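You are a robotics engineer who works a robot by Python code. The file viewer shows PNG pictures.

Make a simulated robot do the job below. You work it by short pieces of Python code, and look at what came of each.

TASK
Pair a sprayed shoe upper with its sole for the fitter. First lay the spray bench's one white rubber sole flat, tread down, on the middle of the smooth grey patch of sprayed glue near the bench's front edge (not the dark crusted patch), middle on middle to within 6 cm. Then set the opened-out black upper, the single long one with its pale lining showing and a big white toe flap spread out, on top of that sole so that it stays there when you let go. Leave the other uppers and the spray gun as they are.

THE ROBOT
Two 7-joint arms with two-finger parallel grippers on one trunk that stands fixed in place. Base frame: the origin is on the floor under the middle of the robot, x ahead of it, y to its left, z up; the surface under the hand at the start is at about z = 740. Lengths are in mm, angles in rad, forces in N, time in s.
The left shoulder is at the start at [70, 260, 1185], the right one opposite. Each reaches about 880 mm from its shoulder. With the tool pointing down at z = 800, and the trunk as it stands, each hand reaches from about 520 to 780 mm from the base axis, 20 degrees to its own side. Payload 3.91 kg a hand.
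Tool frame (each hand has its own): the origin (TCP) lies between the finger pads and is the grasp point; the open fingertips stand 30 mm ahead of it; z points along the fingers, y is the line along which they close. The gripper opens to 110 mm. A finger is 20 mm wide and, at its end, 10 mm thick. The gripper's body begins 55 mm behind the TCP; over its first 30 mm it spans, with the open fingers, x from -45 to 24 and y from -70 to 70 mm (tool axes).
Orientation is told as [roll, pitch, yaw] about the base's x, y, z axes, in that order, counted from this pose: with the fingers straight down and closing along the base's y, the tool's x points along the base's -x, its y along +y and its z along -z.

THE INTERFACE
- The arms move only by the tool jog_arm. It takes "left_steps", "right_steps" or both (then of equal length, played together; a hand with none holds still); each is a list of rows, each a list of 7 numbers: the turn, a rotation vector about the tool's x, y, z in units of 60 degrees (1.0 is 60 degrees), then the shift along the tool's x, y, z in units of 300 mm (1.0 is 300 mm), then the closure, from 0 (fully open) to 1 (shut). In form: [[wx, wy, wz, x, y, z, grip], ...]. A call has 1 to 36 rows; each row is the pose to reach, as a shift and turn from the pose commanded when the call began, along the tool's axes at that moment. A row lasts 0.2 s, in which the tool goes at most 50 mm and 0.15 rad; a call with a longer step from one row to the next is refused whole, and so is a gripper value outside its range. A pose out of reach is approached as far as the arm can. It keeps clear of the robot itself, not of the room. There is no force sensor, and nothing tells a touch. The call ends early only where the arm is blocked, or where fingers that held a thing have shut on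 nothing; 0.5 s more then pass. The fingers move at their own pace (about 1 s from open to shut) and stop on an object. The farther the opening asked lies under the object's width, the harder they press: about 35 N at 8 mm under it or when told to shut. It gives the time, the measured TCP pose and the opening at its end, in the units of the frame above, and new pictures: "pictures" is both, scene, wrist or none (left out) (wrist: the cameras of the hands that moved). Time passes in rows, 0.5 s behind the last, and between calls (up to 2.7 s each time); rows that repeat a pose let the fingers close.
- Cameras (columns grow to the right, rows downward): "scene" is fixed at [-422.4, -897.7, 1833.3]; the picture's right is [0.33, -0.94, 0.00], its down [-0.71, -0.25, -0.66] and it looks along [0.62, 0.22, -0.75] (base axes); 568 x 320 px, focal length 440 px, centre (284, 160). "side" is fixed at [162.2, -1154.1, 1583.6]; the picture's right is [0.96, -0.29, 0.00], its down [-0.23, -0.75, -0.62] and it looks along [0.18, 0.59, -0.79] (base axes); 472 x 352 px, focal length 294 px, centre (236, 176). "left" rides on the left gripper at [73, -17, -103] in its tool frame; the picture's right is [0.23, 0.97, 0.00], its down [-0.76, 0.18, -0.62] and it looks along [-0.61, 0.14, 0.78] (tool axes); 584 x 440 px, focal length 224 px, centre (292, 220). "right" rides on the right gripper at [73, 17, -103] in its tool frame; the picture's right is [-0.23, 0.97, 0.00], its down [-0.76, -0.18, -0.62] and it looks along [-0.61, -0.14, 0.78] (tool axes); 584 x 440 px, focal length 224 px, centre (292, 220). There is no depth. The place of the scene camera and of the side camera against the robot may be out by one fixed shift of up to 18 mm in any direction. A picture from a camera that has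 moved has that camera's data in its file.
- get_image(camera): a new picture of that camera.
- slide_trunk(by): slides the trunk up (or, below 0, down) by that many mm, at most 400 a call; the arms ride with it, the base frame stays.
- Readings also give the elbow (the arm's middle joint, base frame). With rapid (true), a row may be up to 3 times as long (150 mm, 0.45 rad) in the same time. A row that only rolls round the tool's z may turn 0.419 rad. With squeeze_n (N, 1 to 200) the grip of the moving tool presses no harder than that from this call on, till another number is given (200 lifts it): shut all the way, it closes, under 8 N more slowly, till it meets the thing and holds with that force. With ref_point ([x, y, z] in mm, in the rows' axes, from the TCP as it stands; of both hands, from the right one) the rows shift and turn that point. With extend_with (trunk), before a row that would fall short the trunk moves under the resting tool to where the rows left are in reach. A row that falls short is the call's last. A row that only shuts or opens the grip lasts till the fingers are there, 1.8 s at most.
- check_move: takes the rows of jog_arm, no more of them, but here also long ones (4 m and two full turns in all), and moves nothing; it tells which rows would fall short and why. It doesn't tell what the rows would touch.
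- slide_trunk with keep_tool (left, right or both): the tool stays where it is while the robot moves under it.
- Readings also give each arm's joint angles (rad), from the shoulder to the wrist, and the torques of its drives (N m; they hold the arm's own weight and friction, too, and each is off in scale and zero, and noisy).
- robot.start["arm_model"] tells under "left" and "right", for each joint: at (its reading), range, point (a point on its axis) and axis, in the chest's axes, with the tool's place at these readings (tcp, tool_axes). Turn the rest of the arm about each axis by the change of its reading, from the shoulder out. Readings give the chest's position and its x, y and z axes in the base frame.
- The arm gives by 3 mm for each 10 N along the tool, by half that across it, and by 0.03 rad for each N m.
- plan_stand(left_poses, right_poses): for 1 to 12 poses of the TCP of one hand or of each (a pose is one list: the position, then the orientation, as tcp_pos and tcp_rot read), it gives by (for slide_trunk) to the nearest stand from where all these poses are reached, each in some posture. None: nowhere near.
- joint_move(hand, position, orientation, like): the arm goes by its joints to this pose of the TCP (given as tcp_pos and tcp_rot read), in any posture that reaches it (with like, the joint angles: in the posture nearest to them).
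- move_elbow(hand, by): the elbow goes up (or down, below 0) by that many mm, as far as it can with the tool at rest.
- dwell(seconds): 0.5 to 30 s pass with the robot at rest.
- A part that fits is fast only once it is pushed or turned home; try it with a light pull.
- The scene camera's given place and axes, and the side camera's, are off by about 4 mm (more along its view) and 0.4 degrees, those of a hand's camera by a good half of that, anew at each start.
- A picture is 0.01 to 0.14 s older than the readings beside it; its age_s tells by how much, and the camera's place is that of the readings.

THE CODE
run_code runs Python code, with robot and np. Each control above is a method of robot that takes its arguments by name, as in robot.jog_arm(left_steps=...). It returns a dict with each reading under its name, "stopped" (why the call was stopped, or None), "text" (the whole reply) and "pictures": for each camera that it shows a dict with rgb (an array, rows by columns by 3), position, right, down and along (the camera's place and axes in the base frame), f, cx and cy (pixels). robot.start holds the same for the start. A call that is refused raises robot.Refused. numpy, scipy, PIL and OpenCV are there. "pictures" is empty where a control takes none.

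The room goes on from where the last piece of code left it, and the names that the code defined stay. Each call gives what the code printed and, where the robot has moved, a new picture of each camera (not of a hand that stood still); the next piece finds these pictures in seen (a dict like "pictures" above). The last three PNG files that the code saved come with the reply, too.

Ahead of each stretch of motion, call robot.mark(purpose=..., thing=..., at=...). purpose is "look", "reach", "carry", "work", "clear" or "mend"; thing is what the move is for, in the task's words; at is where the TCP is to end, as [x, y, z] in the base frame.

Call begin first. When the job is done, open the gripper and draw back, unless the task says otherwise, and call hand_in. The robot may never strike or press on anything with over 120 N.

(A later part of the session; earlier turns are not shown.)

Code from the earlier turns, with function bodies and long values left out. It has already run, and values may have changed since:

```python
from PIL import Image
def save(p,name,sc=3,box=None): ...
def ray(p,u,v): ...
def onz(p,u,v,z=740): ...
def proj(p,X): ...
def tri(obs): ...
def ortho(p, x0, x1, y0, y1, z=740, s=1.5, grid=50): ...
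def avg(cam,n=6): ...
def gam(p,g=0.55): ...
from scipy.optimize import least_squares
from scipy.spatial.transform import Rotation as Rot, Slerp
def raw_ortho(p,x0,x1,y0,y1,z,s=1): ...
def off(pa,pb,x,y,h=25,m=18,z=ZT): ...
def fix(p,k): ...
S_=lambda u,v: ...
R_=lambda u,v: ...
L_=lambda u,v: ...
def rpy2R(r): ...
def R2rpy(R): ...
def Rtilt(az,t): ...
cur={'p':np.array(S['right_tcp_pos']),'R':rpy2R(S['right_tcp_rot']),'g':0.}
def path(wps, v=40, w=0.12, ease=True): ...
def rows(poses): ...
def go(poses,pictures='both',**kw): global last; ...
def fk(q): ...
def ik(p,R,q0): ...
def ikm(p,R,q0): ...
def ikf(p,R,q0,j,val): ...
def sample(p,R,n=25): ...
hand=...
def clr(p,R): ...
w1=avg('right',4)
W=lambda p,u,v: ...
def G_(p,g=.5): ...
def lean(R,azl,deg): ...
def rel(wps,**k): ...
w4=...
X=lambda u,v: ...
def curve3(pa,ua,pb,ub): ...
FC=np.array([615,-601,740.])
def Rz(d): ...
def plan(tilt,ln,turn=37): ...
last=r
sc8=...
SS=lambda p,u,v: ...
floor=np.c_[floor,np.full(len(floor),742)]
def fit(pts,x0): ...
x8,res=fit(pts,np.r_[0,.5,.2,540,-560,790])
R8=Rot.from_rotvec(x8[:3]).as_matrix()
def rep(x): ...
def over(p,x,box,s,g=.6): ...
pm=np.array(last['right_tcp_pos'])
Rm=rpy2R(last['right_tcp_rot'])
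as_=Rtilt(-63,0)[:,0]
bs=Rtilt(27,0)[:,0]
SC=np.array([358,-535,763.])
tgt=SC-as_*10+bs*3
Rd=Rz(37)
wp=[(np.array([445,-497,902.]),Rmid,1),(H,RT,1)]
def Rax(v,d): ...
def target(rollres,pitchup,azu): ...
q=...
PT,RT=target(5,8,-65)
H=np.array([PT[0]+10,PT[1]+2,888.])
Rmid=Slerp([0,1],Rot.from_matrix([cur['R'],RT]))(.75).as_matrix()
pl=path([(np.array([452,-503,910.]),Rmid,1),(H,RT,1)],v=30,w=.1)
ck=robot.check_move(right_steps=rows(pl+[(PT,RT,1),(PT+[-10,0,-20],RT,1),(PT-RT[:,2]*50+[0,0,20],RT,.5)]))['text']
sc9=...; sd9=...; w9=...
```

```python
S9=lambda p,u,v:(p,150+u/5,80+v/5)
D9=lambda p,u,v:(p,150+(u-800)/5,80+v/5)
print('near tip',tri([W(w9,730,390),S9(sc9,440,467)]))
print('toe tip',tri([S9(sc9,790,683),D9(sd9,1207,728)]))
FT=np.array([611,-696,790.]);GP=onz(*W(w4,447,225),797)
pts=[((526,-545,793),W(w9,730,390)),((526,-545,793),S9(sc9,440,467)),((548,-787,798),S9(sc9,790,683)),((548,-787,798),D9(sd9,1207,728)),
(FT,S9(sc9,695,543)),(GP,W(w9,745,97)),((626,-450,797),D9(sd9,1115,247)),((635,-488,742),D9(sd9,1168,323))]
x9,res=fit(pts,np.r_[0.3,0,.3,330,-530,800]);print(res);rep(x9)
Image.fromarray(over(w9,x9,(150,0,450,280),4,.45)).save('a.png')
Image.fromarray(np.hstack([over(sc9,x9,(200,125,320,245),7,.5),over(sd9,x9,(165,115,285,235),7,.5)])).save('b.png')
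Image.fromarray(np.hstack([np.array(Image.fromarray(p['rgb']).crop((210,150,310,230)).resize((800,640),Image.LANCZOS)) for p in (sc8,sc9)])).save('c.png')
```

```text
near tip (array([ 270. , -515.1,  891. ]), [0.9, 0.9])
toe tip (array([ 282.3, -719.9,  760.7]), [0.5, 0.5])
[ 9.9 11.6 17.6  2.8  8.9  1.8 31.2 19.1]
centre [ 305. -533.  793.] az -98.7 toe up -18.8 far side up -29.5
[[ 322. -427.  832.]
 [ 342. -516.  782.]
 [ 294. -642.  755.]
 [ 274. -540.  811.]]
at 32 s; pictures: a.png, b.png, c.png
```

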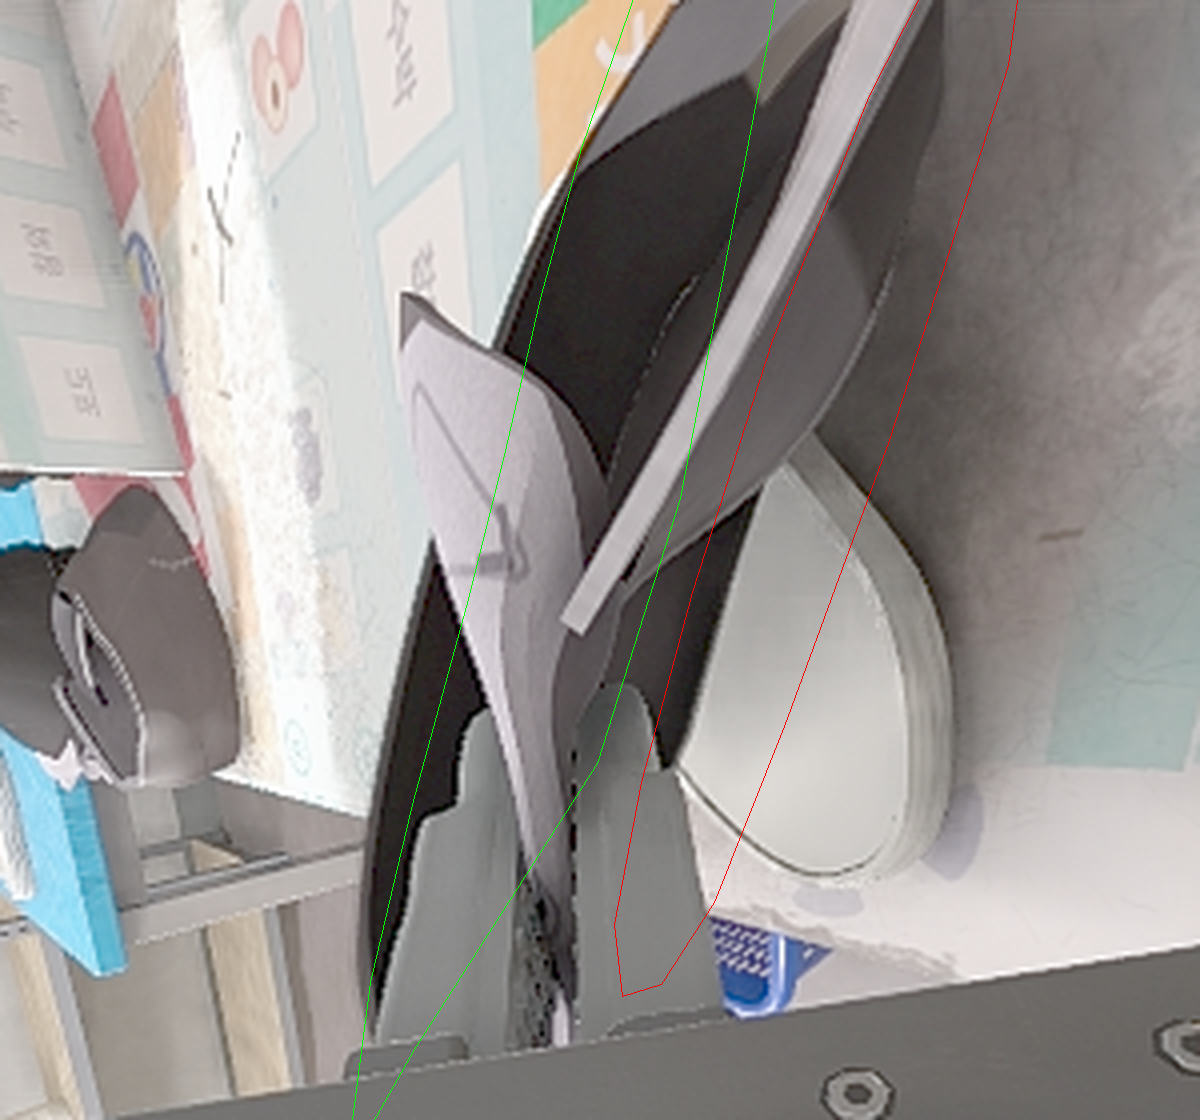

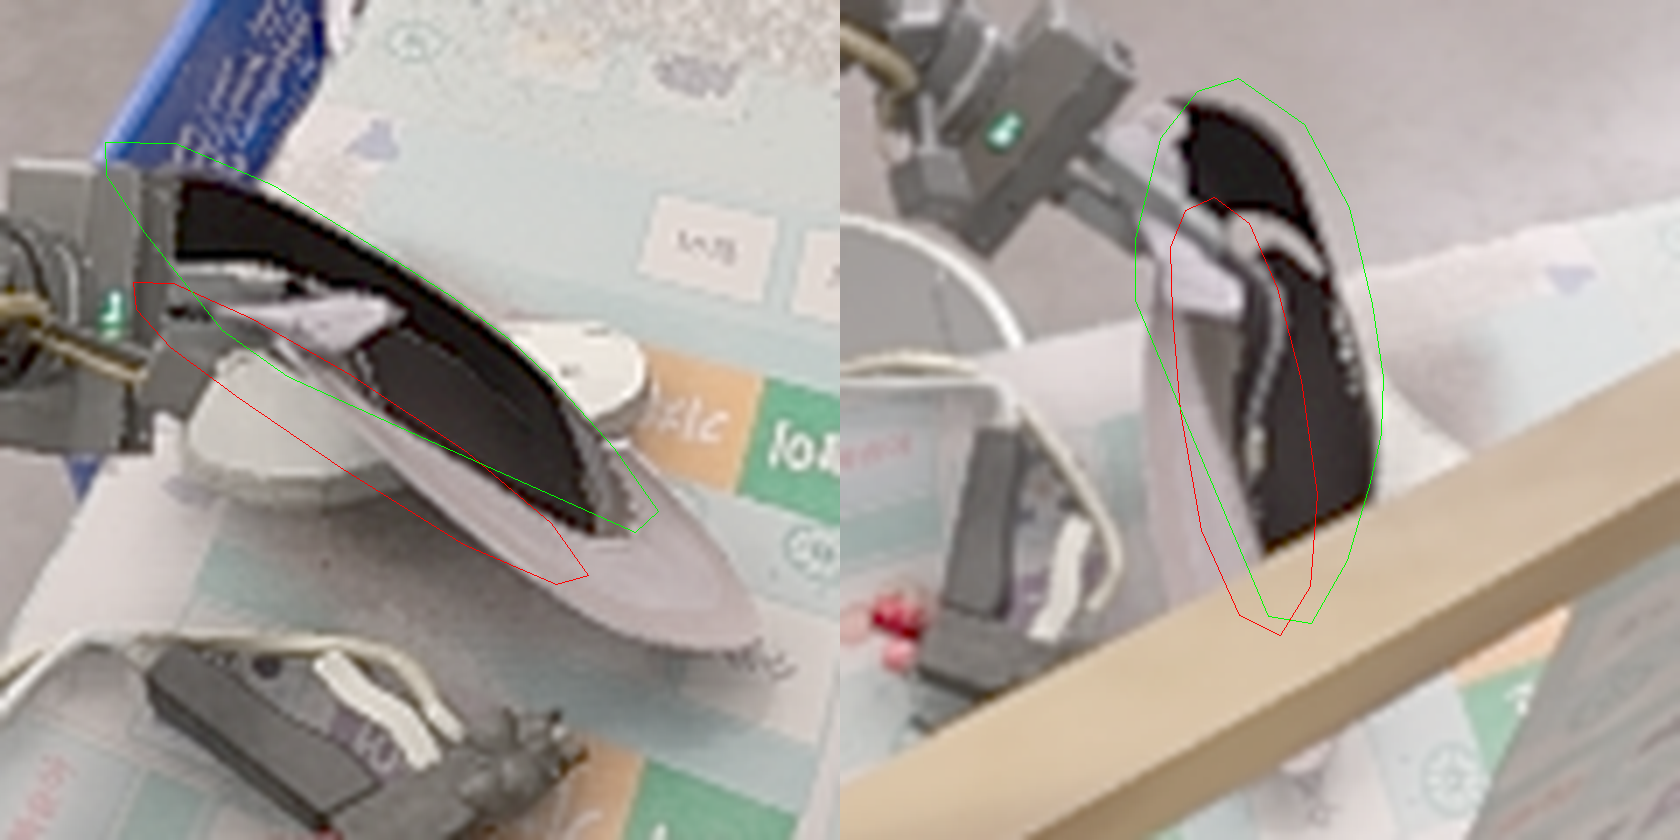

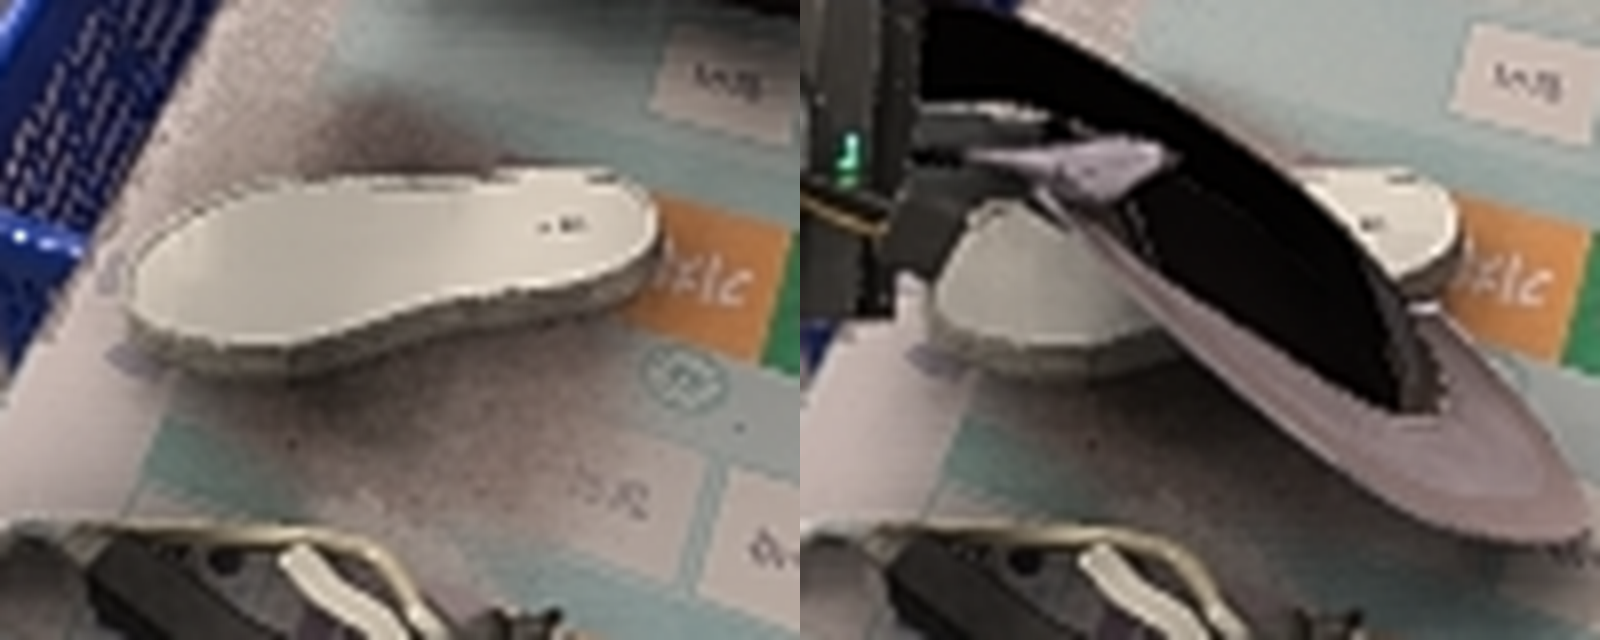

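```python
# more rest landmarks from the earlier views
VN=onz(*S_(890,637),793);print('V notch',VN.round(),tri([S_(890,637),(w1,(1030-900)/4,130+280/4)]))
BC,e=tri([W(w4,472,86),(w1,(1018-900)/4,130+360/4)]);print('beige corner',BC,e)
print('grey point',tri([W(w4,447,225),S_(775,455)]),GP.round())
def ptsfront(w,s,d,nw,ns,ts,td,fs,gw,bw,vs):
    L=[((526,-545,793),nw and W(w,*nw)),((526,-545,793),ns and S9(s,*ns)),((548,-787,798),ts and S9(s,*ts)),((548,-787,798),td and D9(d,*td)),(FT,fs and S9(s,*fs)),(GP,gw and W(w,*gw)),(BC,bw and W(w,*bw)),(VN,vs and S9(s,*vs))]
    return [l for l in L if l[1]]
pts=ptsfront(w9,sc9,sd9,(730,390),(440,467),(790,683),(1207,728),(695,543),(737,108),(850,63),(682,607))
x9,res=fit(pts,x9);print(res);rep(x9)
def place(x,c): return (c-FC)@Rot.from_rotvec(x[:3]).as_matrix().T+x[3:]
print(place(x9,floor)[3:10].round())
Image.fromarray(over(w9,x9,(150,0,450,280),3,.45)).save('a.png')
Image.fromarray(np.hstack([over(sc9,x9,(200,125,320,245),7,.5),over(sd9,x9,(165,115,285,235),7,.5)])).save('b.png')
```

```text
V notch [ 563. -726.  793.] (array([ 570. , -723.1,  786.9]), [2.1, 2.1])
beige corner [ 611.6 -698.4  761. ] [1.2, 1.2]
grey point (array([ 643.1, -670.5,  777.6]), [1.4, 1.4]) [ 632. -663.  797.]
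[ 2.4  2.2  1.7  3.3  7.5  7.1  4.1 15.5]
centre [ 340. -526.  791.] az -105.4 toe up -26.9 far side up -21.3
[[ 368. -428.  844.]
 [ 381. -514.  786.]
 [ 318. -627.  738.]
 [ 306. -529.  803.]]
[[ 381. -514.  786.]
 [ 366. -566.  759.]
 [ 343. -607.  742.]
 [ 318. -627.  738.]
 [ 300. -617.  750.]
 [ 295. -581.  774.]
 [ 306. -529.  803.]]
at 32 s; pictures: a.png, b.png
```

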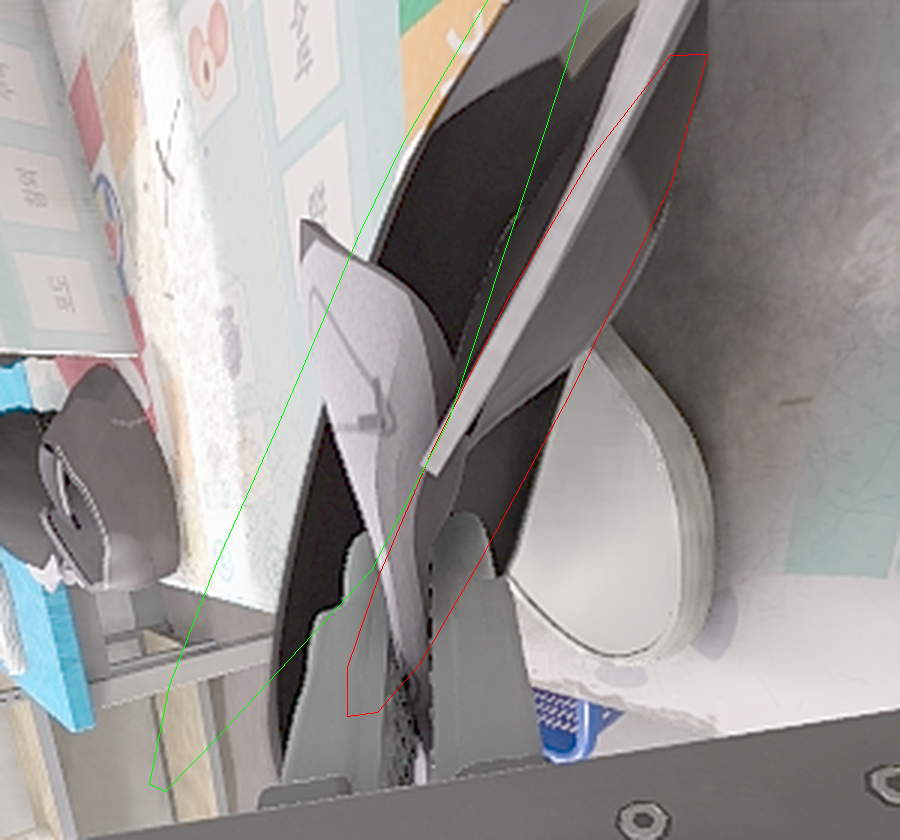

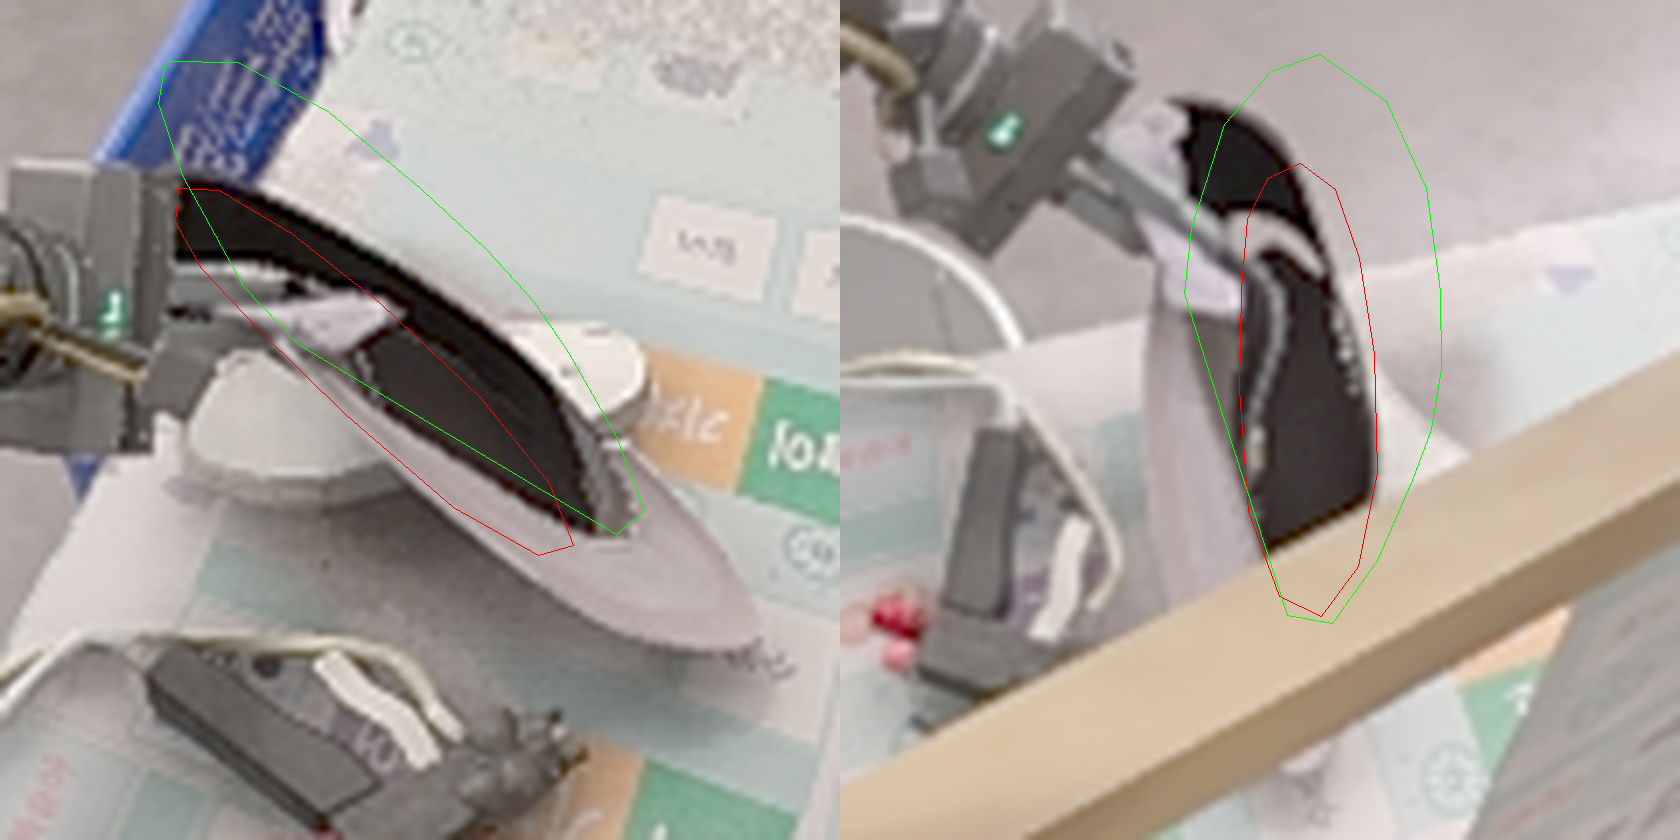

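```python
def RH(az,tilt,ln): return lean(Rtilt(az,tilt),az+90,ln)
s=least_squares(lambda v:Rot.from_matrix(RH(*v).T@cur['R']).as_rotvec(),[-80,20,40]);print(s.x.round(1))
for az_,tl,ln in [(-60,32,33),(-62,35,28),(-66,30,35)]:
    R1=RH(az_,tl,ln);H1=np.array([325,-478,925.])
    Rmid=Slerp([0,1],Rot.from_matrix([cur['R'],R1]))(.3).as_matrix()
    pl=path([(np.array([285,-483,922.]),Rmid,1),(H1,R1,1)],v=22,w=.09)
    Rf=RH(-72,22,33);Pf=np.array([272,-485,815.])
    print(len(pl),robot.check_move(right_steps=rows(pl+[(H1-[0,0,35],R1,1),(Pf,Rf,1),(Pf-Rf[:,2]*70,Rf,.4)]))['text'][:250])
```

```text
[-77.2  29.2  41.7]
6 every row is in reach
6 every row is in reach
5 every row is in reach
at 32 s; pictures: scene, side
```

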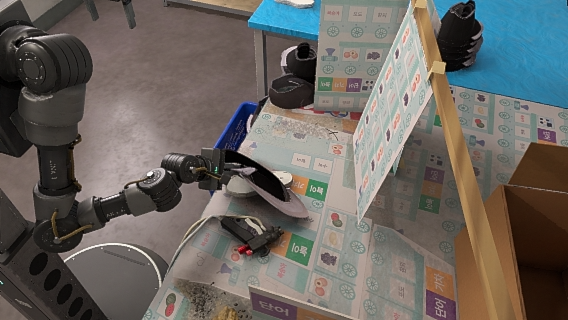

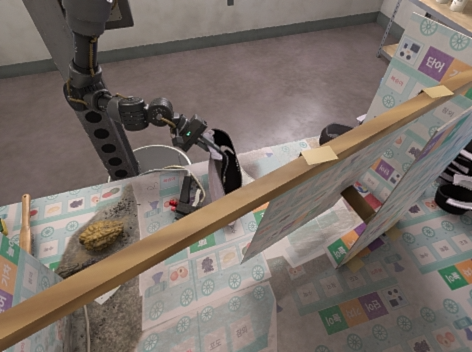

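```python
R1=RH(-62,40,31);H1=np.array([316,-478,925.])
Rmid=Slerp([0,1],Rot.from_matrix([cur['R'],R1]))(.25).as_matrix()
pl=path([(np.array([283,-483,922.]),Rmid,1),(H1,R1,1)],v=20,w=.07)
ck=robot.check_move(right_steps=rows(pl+[(H1-[0,0,35],R1,1),(Pf,Rf,1),(Pf-Rf[:,2]*70,Rf,.4)]))['text'];print(len(pl),ck)
if ck.startswith('every'):
    robot.mark(purpose='carry',thing='opened-out black upper',at=H1.tolist())
    r=go(pl)
    w10=avg('right',4);save(gam(w10,.55),'a.png',2.5)
    sc10=fix(avg('scene'),'scene');save(gam(sc10,.7),'b.png',5,(150,80,360,260))
    sd10=fix(avg('side'),'side');save(gam(sd10,.6),'c.png',5,(150,80,310,240))
```

```text
6 every row is in reach
stopped None t 33.5 
pos [316.9, -476.6, 922.7] want [ 316. -478.  925.] rot [-0.668, 0.587, 1.643] want [-0.665  0.584  1.652] 
open 4.5 q [-0.337, -0.145, 0.871, 2.292, -0.686, -0.983, -1.883] tau [-0.3, 3.68, -0.42, 7.81, 0.82, 0.93, 0.02] elbow [-35.4, -230.3, 973.9] chest [-0.0, 0.4, 1334.7]
at 35 s; pictures: scene, right, side, a.png, b.png, c.png
```

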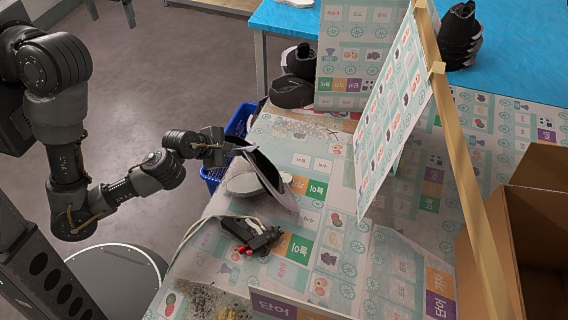

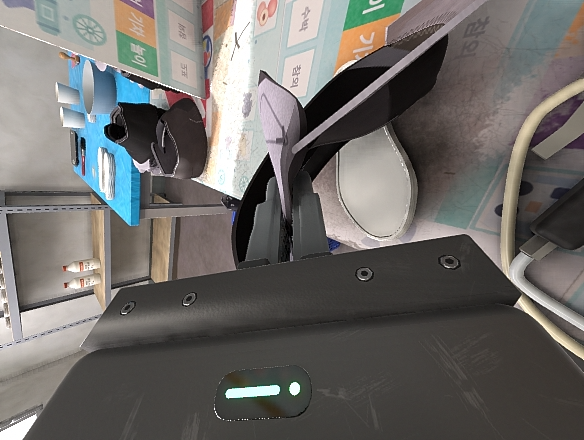

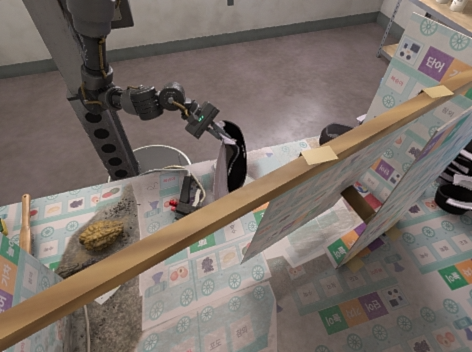

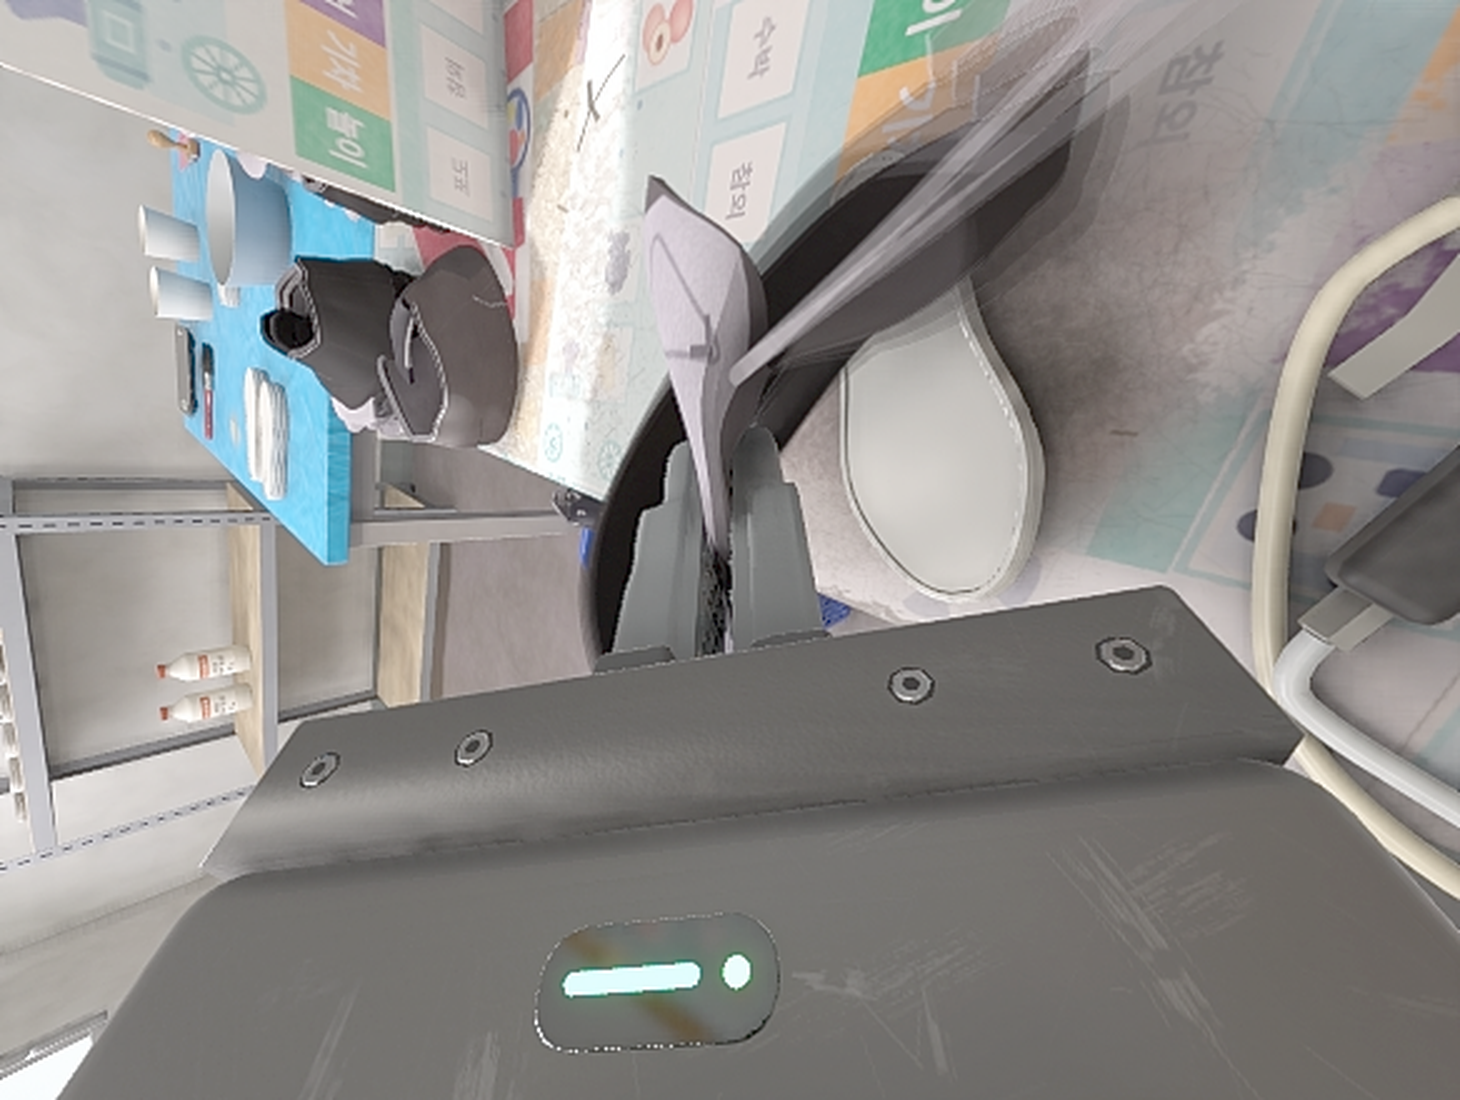

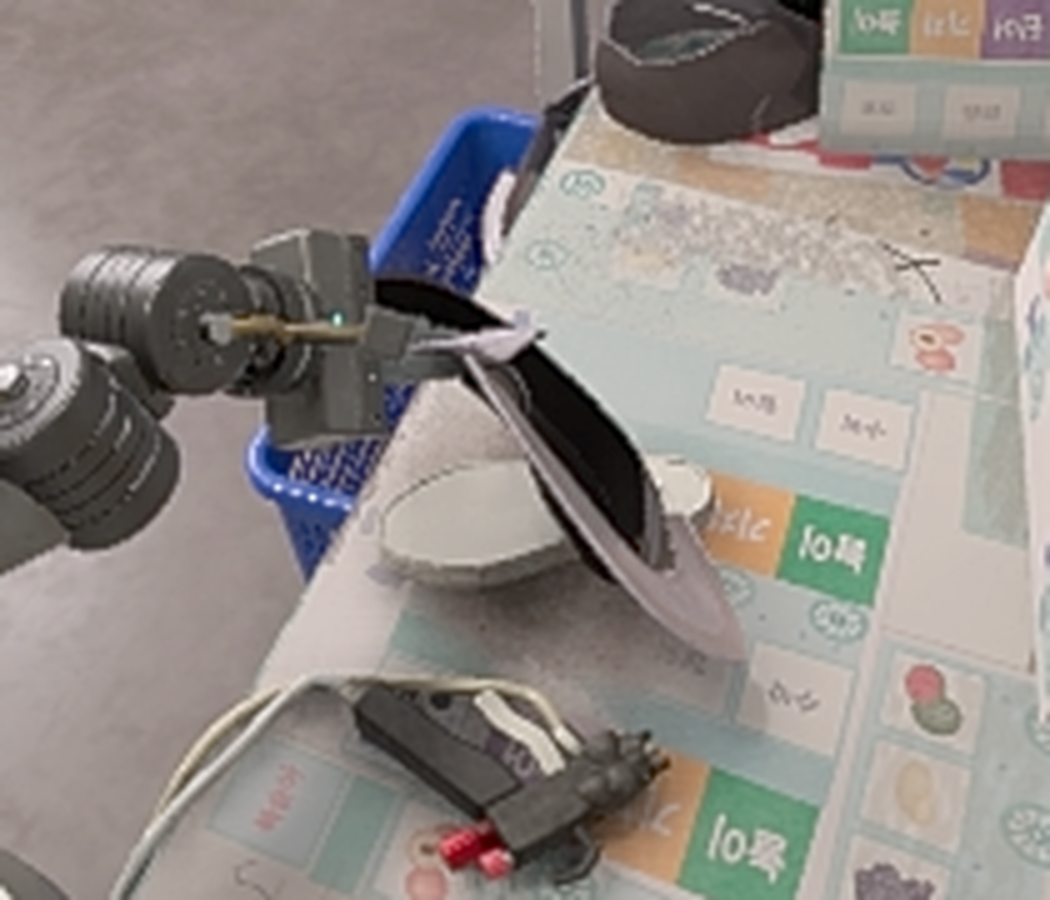

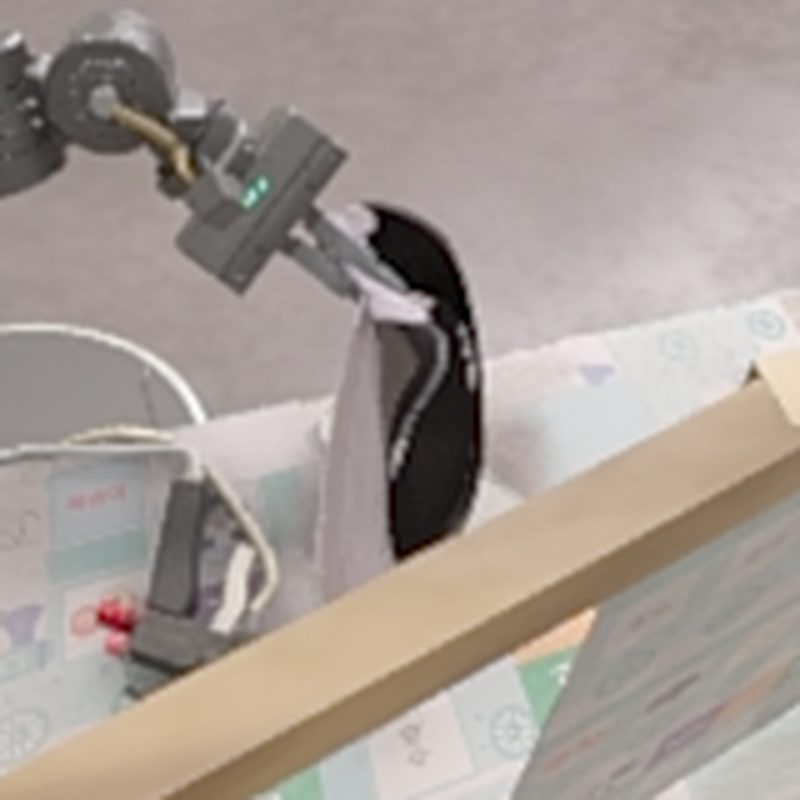

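```python
w10=avg('right',3);save(gam(w10,.5),'a.png',2.5)
sc10=fix(avg('scene',3),'scene');save(gam(sc10,.6),'b.png',5,(150,80,360,260))
sd10=fix(avg('side',3),'side');save(gam(sd10,.6),'c.png',5,(150,80,310,240))
```

```text
at 35 s; pictures: a.png, b.png, c.png
```

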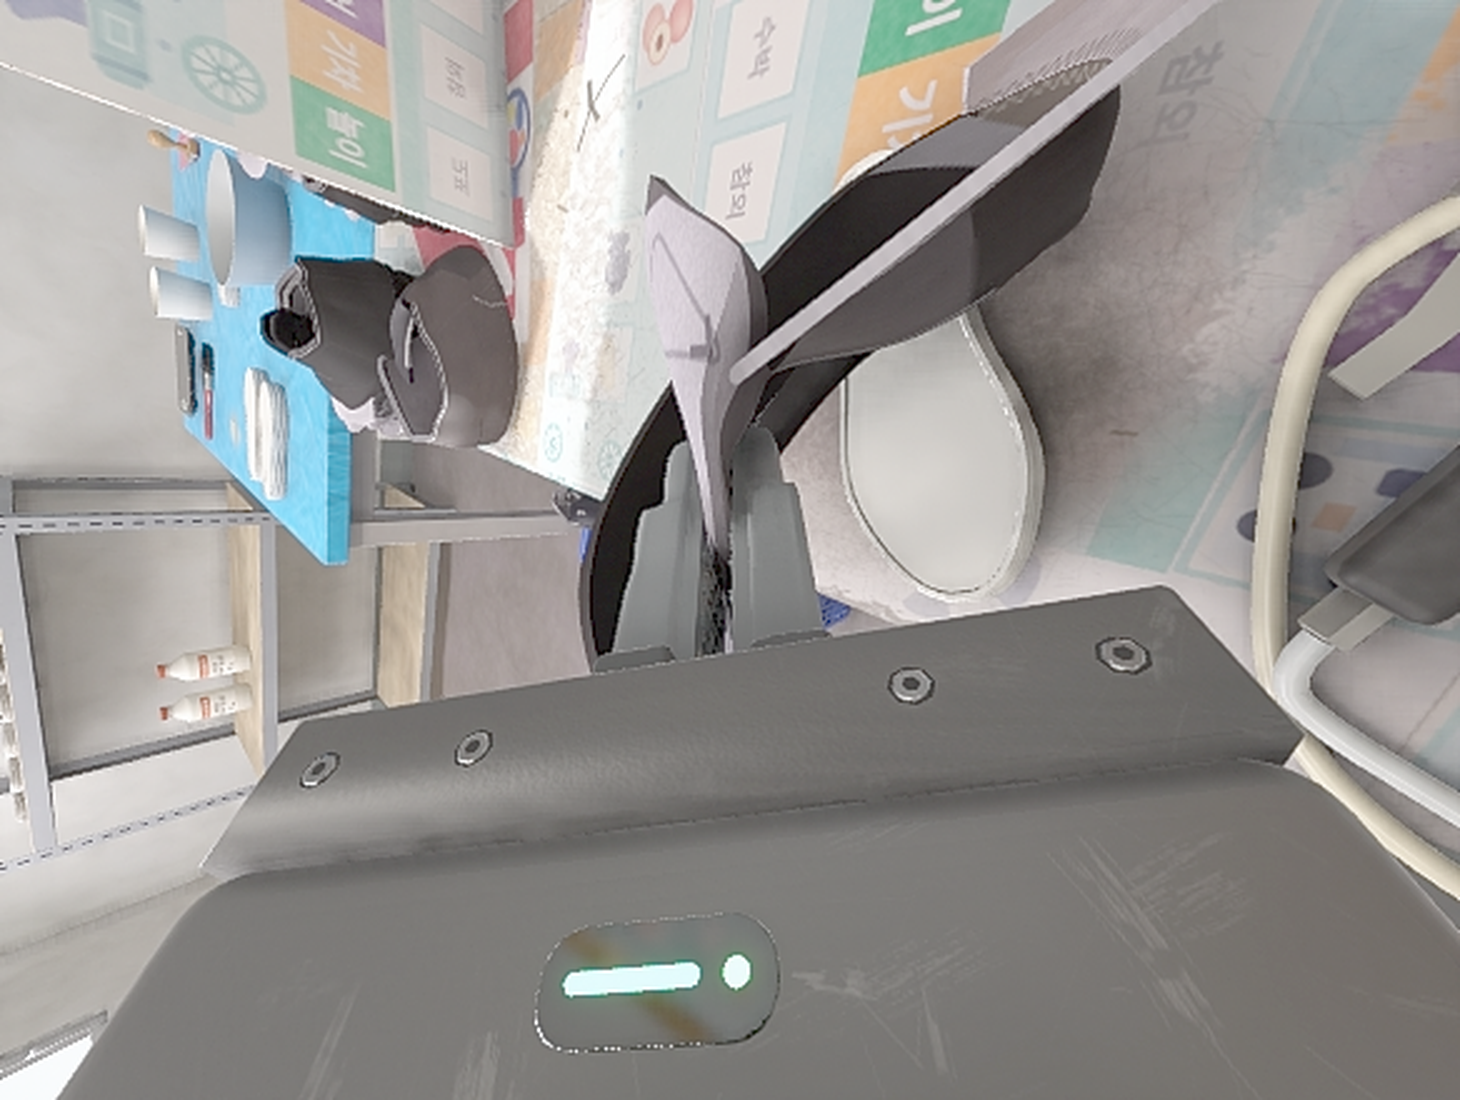

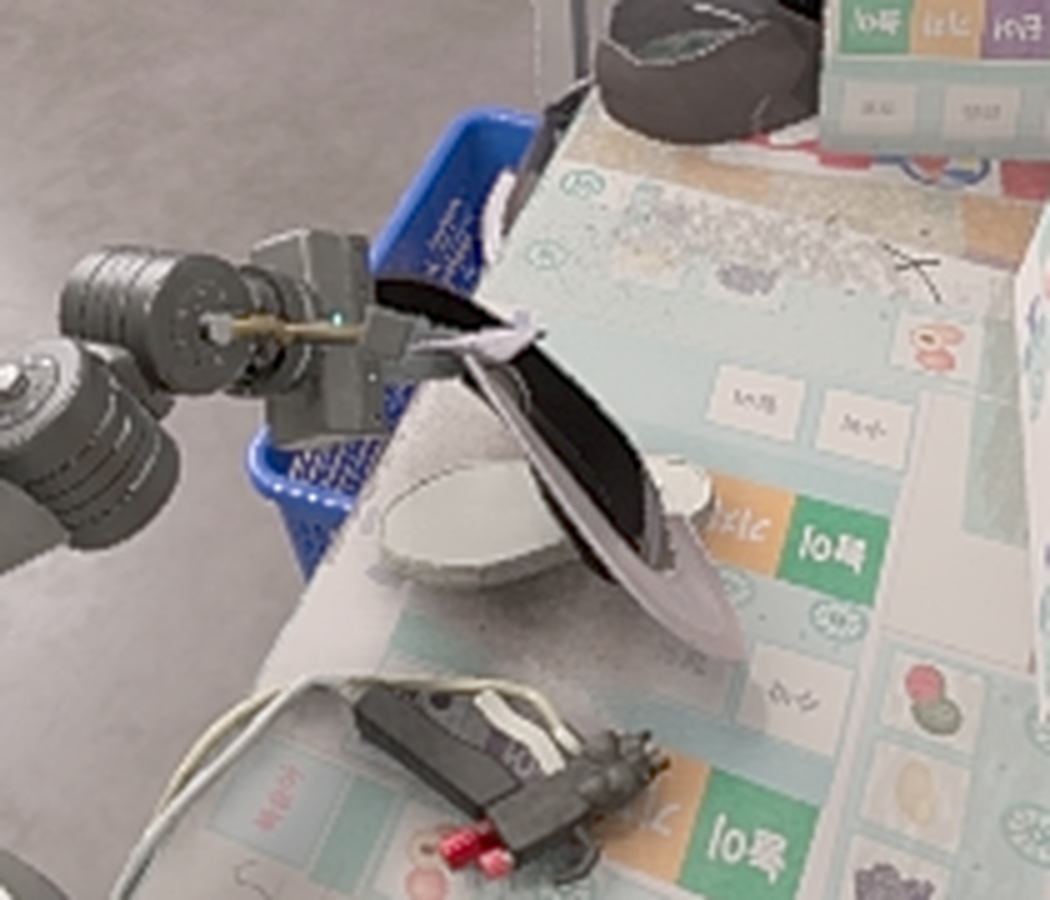

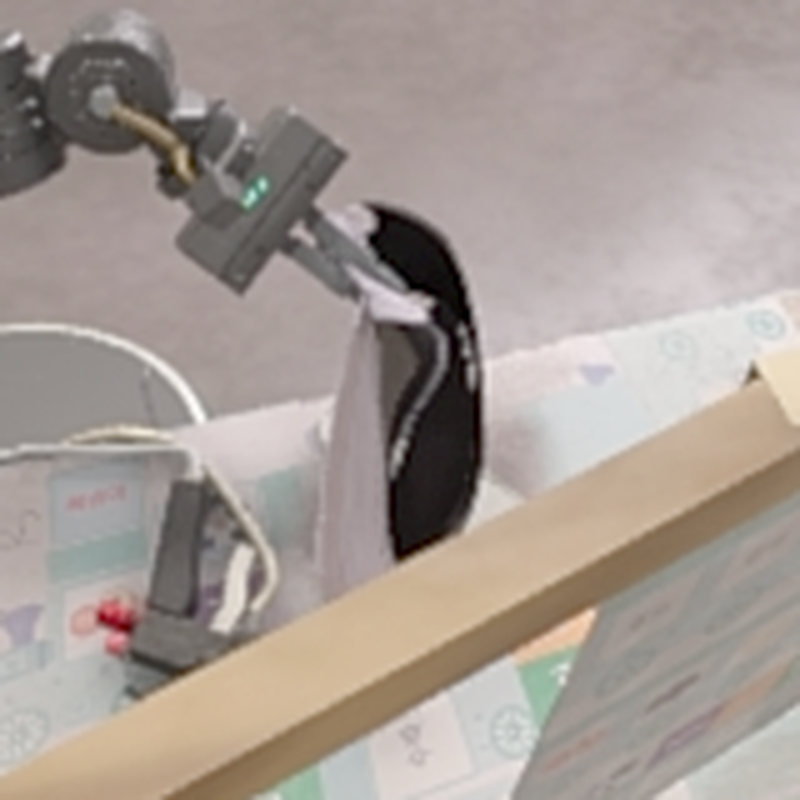

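```python
print('low corner',tri([W(w10,1082,222),S9(sc10,612,585)]))
print('near tip',tri([W(w10,731,375),S9(sc10,465,357)]))
print('far tip',tri([W(w10,968,110),S9(sc10,668,518)]))
print('notch',tri([W(w10,1112,60),S9(sc10,662,574)]))
GP=np.array([637,-666,789.]);NO=np.array([577,-723,790.])
pts=[((526,-545,793),W(w10,731,375)),((526,-545,793),S9(sc10,465,357)),((548,-787,798),S9(sc10,738,660)),(FT,W(w10,968,110)),(FT,S9(sc10,668,518)),(GP,W(w10,868,174)),(NO,W(w10,1112,60)),(NO,S9(sc10,662,574))]
x10,res=fit(pts,x9);print(res);rep(x10)
print(place(x10,floor)[3:10].round());print('toe tip',place(x10,np.array([548,-787,798.])).round())
Image.fromarray(over(w10,x10,(200,0,500,280),3,.45)).save('a.png')
Image.fromarray(np.hstack([over(sc10,x10,(200,115,320,235),7,.5),over(sd10,x10,(165,105,285,225),7,.5)])).save('b.png')
```

```text
low corner (array([ 306.4, -597.2,  764.7]), [4.5, 4.5])
near tip (array([ 324.8, -509.7,  921.8]), [0.2, 0.2])
far tip (array([ 345.7, -622.1,  796.3]), [1.0, 1.0])
notch (array([ 303.9, -631.9,  796.1]), [2.5, 2.5])
[0.5 3.5 9.8 2.3 3.8 4.4 9.4 5.9]
centre [ 361. -515.  820.] az -122.6 toe up -30.2 far side up -34.7
[[ 416. -433.  879.]
 [ 402. -508.  808.]
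 [ 312. -601.  760.]
 [ 331. -516.  839.]]
[[ 402. -508.  808.]
 [ 373. -552.  778.]
 [ 341. -586.  760.]
 [ 312. -601.  760.]
 [ 299. -592.  777.]
 [ 305. -560.  806.]
 [ 331. -516.  839.]]
toe tip [ 264. -692.  779.]
at 35 s; pictures: a.png, b.png
```

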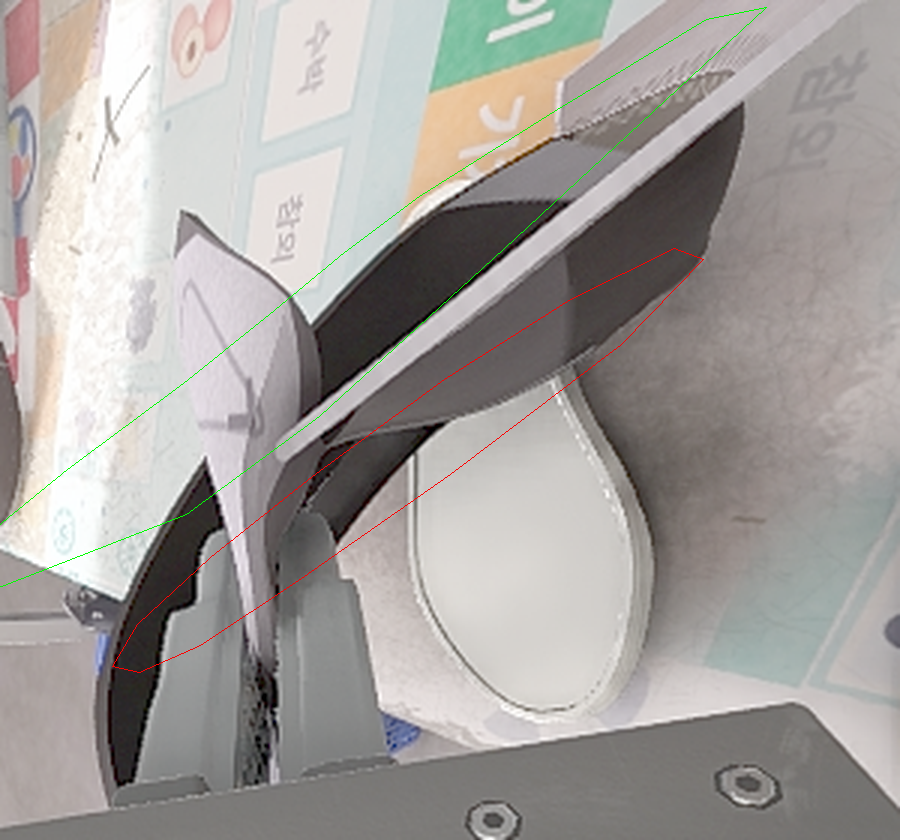

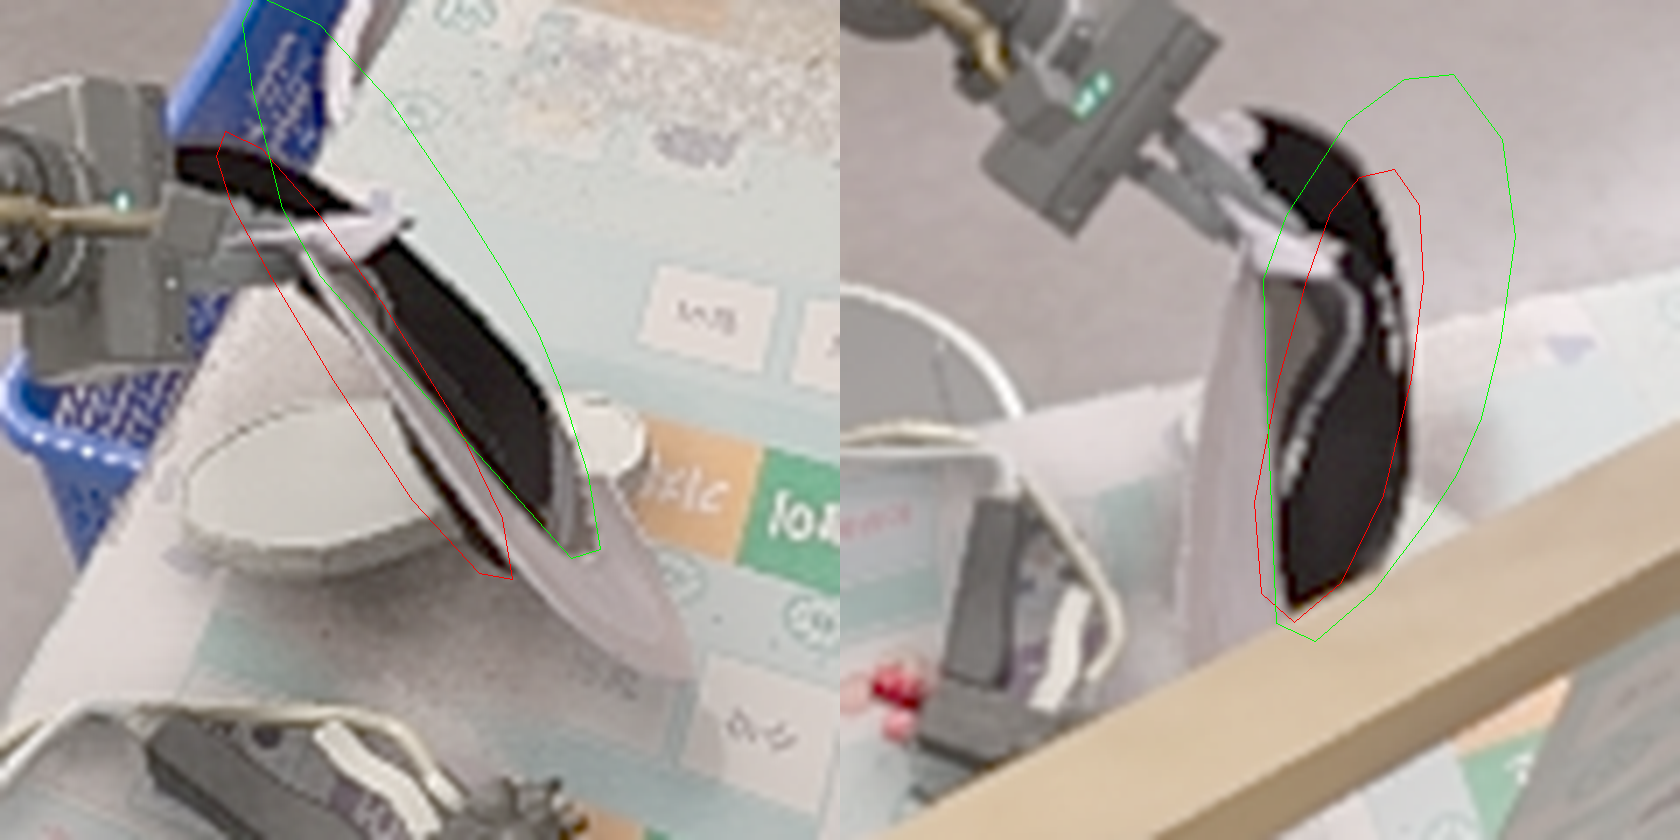

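```python
for az_,tl,ln in [(-76,18,5),(-74,20,9),(-72,22,12)]:
  for z in (925,910):
    R1=RH(az_,tl,ln);H1=np.array([322,-498,z])
    pl=path([(H1,R1,1)],v=20,w=.07)
    Rf=RH(-76,20,28);Pf=np.array([276,-486,815.])
    print(az_,tl,ln,z,len(pl),robot.check_move(right_steps=rows(pl+[(H1-[0,0,25],R1,1),(Pf,Rf,1),(Pf-Rf[:,2]*70,Rf,.4)]))['text'][:200])
```

```text
-76 18 5 925 10 right hand would fall short: row 5, 6, 7 (row 5: the arm can't take that pose from this posture; short by 3.0 mm and 0.087 rad; another posture of the arm reaches the last pose; with extend_with the r
-76 18 5 910 10 right hand would fall short: row 5, 6, 7 (row 5: the arm can't take that pose from this posture; short by 4.0 mm and 0.087 rad; another posture of the arm reaches the last pose; with extend_with the r
-74 20 9 925 9 right hand would fall short: row 5 (row 5: the arm can't take that pose from this posture; short by 4.0 mm and 0.087 rad; another posture of the arm reaches the last pose; with extend_with the robot l
-74 20 9 910 9 every row is in reach
-72 22 12 925 8 every row is in reach
-72 22 12 910 8 every row is in reach
at 35 s; pictures: scene, side
```

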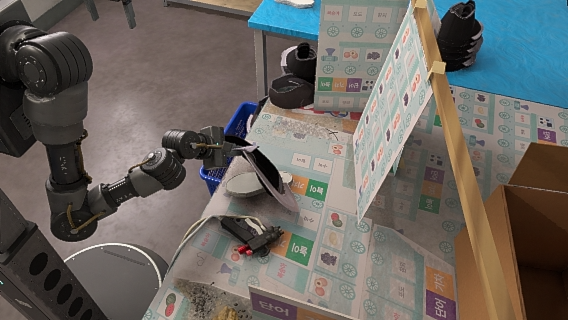

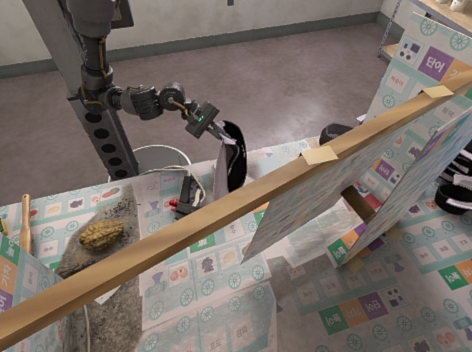

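```python
CH=np.array(last['chest position'])
R1=RH(-72,18,10);H1=np.array([335,-495,932.])
pl=path([(H1,R1,1)],v=20,w=.07)
q=np.array(last['right_joint angles'])
for p,R,g in pl+[(H1-[0,0,35],R1,1),((H1+Pf)/2-[0,0,15],RH(-74,19,19),1),(Pf,Rf,1)]:
    q,e=ik(p,R,q);print(p.round(),q.round(2),round(e,1),fk(q)[2][3].round())
for az_,tl,ln in [(-72,18,10),(-72,15,12),(-72,20,10),(-70,20,12),(-66,18,10)]:
  for H1 in ([335,-495,932.],[350,-490,932.]):
    R1=RH(az_,tl,ln);H1=np.array(H1)
    pl=path([(H1,R1,1)],v=20,w=.07)
    print(az_,tl,ln,H1,len(pl),robot.check_move(right_steps=rows(pl+[(H1-[0,0,35],R1,1),(Pf,Rf,1),(Pf-Rf[:,2]*70,Rf,.4)]))['text'][:140])
```

```text
[ 317. -479.  925.] [-0.35 -0.07  0.84  2.3  -0.75 -1.04 -1.75] 0.0 [ -42. -256.  972.]
[ 320. -481.  926.] [-0.37  0.07  0.77  2.31 -0.88 -1.13 -1.49] 0.1 [ -47. -307.  977.]
[ 322. -483.  927.] [-0.41  0.32  0.64  2.31 -1.11 -1.18 -0.99] 0.3 [ -48. -396. 1001.]
[ 324. -485.  928.] [-0.38  0.63  0.43  2.3  -1.42 -1.18 -0.35] 0.4 [ -15. -493. 1048.]
[ 327. -488.  929.] [-0.32  0.94  0.13  2.29 -1.45 -1.12  0.07] 0.3 [  30. -568. 1117.]
[ 329. -490.  930.] [-0.19  1.11 -0.1   2.27 -1.45 -1.03  0.27] 0.1 [  68. -596. 1160.]
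[ 331. -492.  931.] [-0.04  1.19 -0.29  2.25 -1.45 -0.94  0.36] 0.1 [  94. -608. 1185.]
[ 334. -494.  932.] [ 0.11  1.24 -0.46  2.22 -1.45 -0.85  0.4 ] 0.1 [ 113. -613. 1203.]
[ 335. -495.  932.] [ 0.19  1.26 -0.53  2.2  -1.45 -0.8   0.42] 0.0 [ 121. -615. 1211.]
[ 335. -495.  897.] [ 0.1   1.22 -0.54  2.11 -1.28 -0.86  0.25] 0.0 [ 111. -610. 1195.]
[ 306. -490.  858.] [-0.26  1.31 -0.6   2.12 -0.39 -0.95 -0.23] 0.2 [  65. -621. 1218.]
[ 276. -486.  815.] [-0.5   1.17 -0.65  2.02  0.35 -0.84 -0.77] 0.1 [  12. -600. 1178.]
-72 18 10 [ 335. -495.  932.] 9 every row is in reach
-72 18 10 [ 350. -490.  932.] 9 right hand would fall short: row 4 (row 4: the arm can't take that pose from this posture; short by 3.0 mm and 0.035 rad; another posture of
-72 15 12 [ 335. -495.  932.] 9 every row is in reach
-72 15 12 [ 350. -490.  932.] 9 every row is in reach
-72 20 10 [ 335. -495.  932.] 9 every row is in reach
-72 20 10 [ 350. -490.  932.] 9 right hand would fall short: row 4, 5 (row 4: the arm can't take that pose from this posture; short by 3.0 mm and 0.035 rad; another posture
-70 20 12 [ 335. -495.  932.] 8 every row is in reach
-70 20 12 [ 350. -490.  932.] 8 right hand would fall short: row 4 (row 4: the arm can't take that pose from this posture; short by 4.0 mm and 0.035 rad; another posture of
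-66 18 10 [ 335. -495.  932.] 9 every row is in reach
-66 18 10 [ 350. -490.  932.] 9 every row is in reach
at 35 s; pictures: scene, side
```

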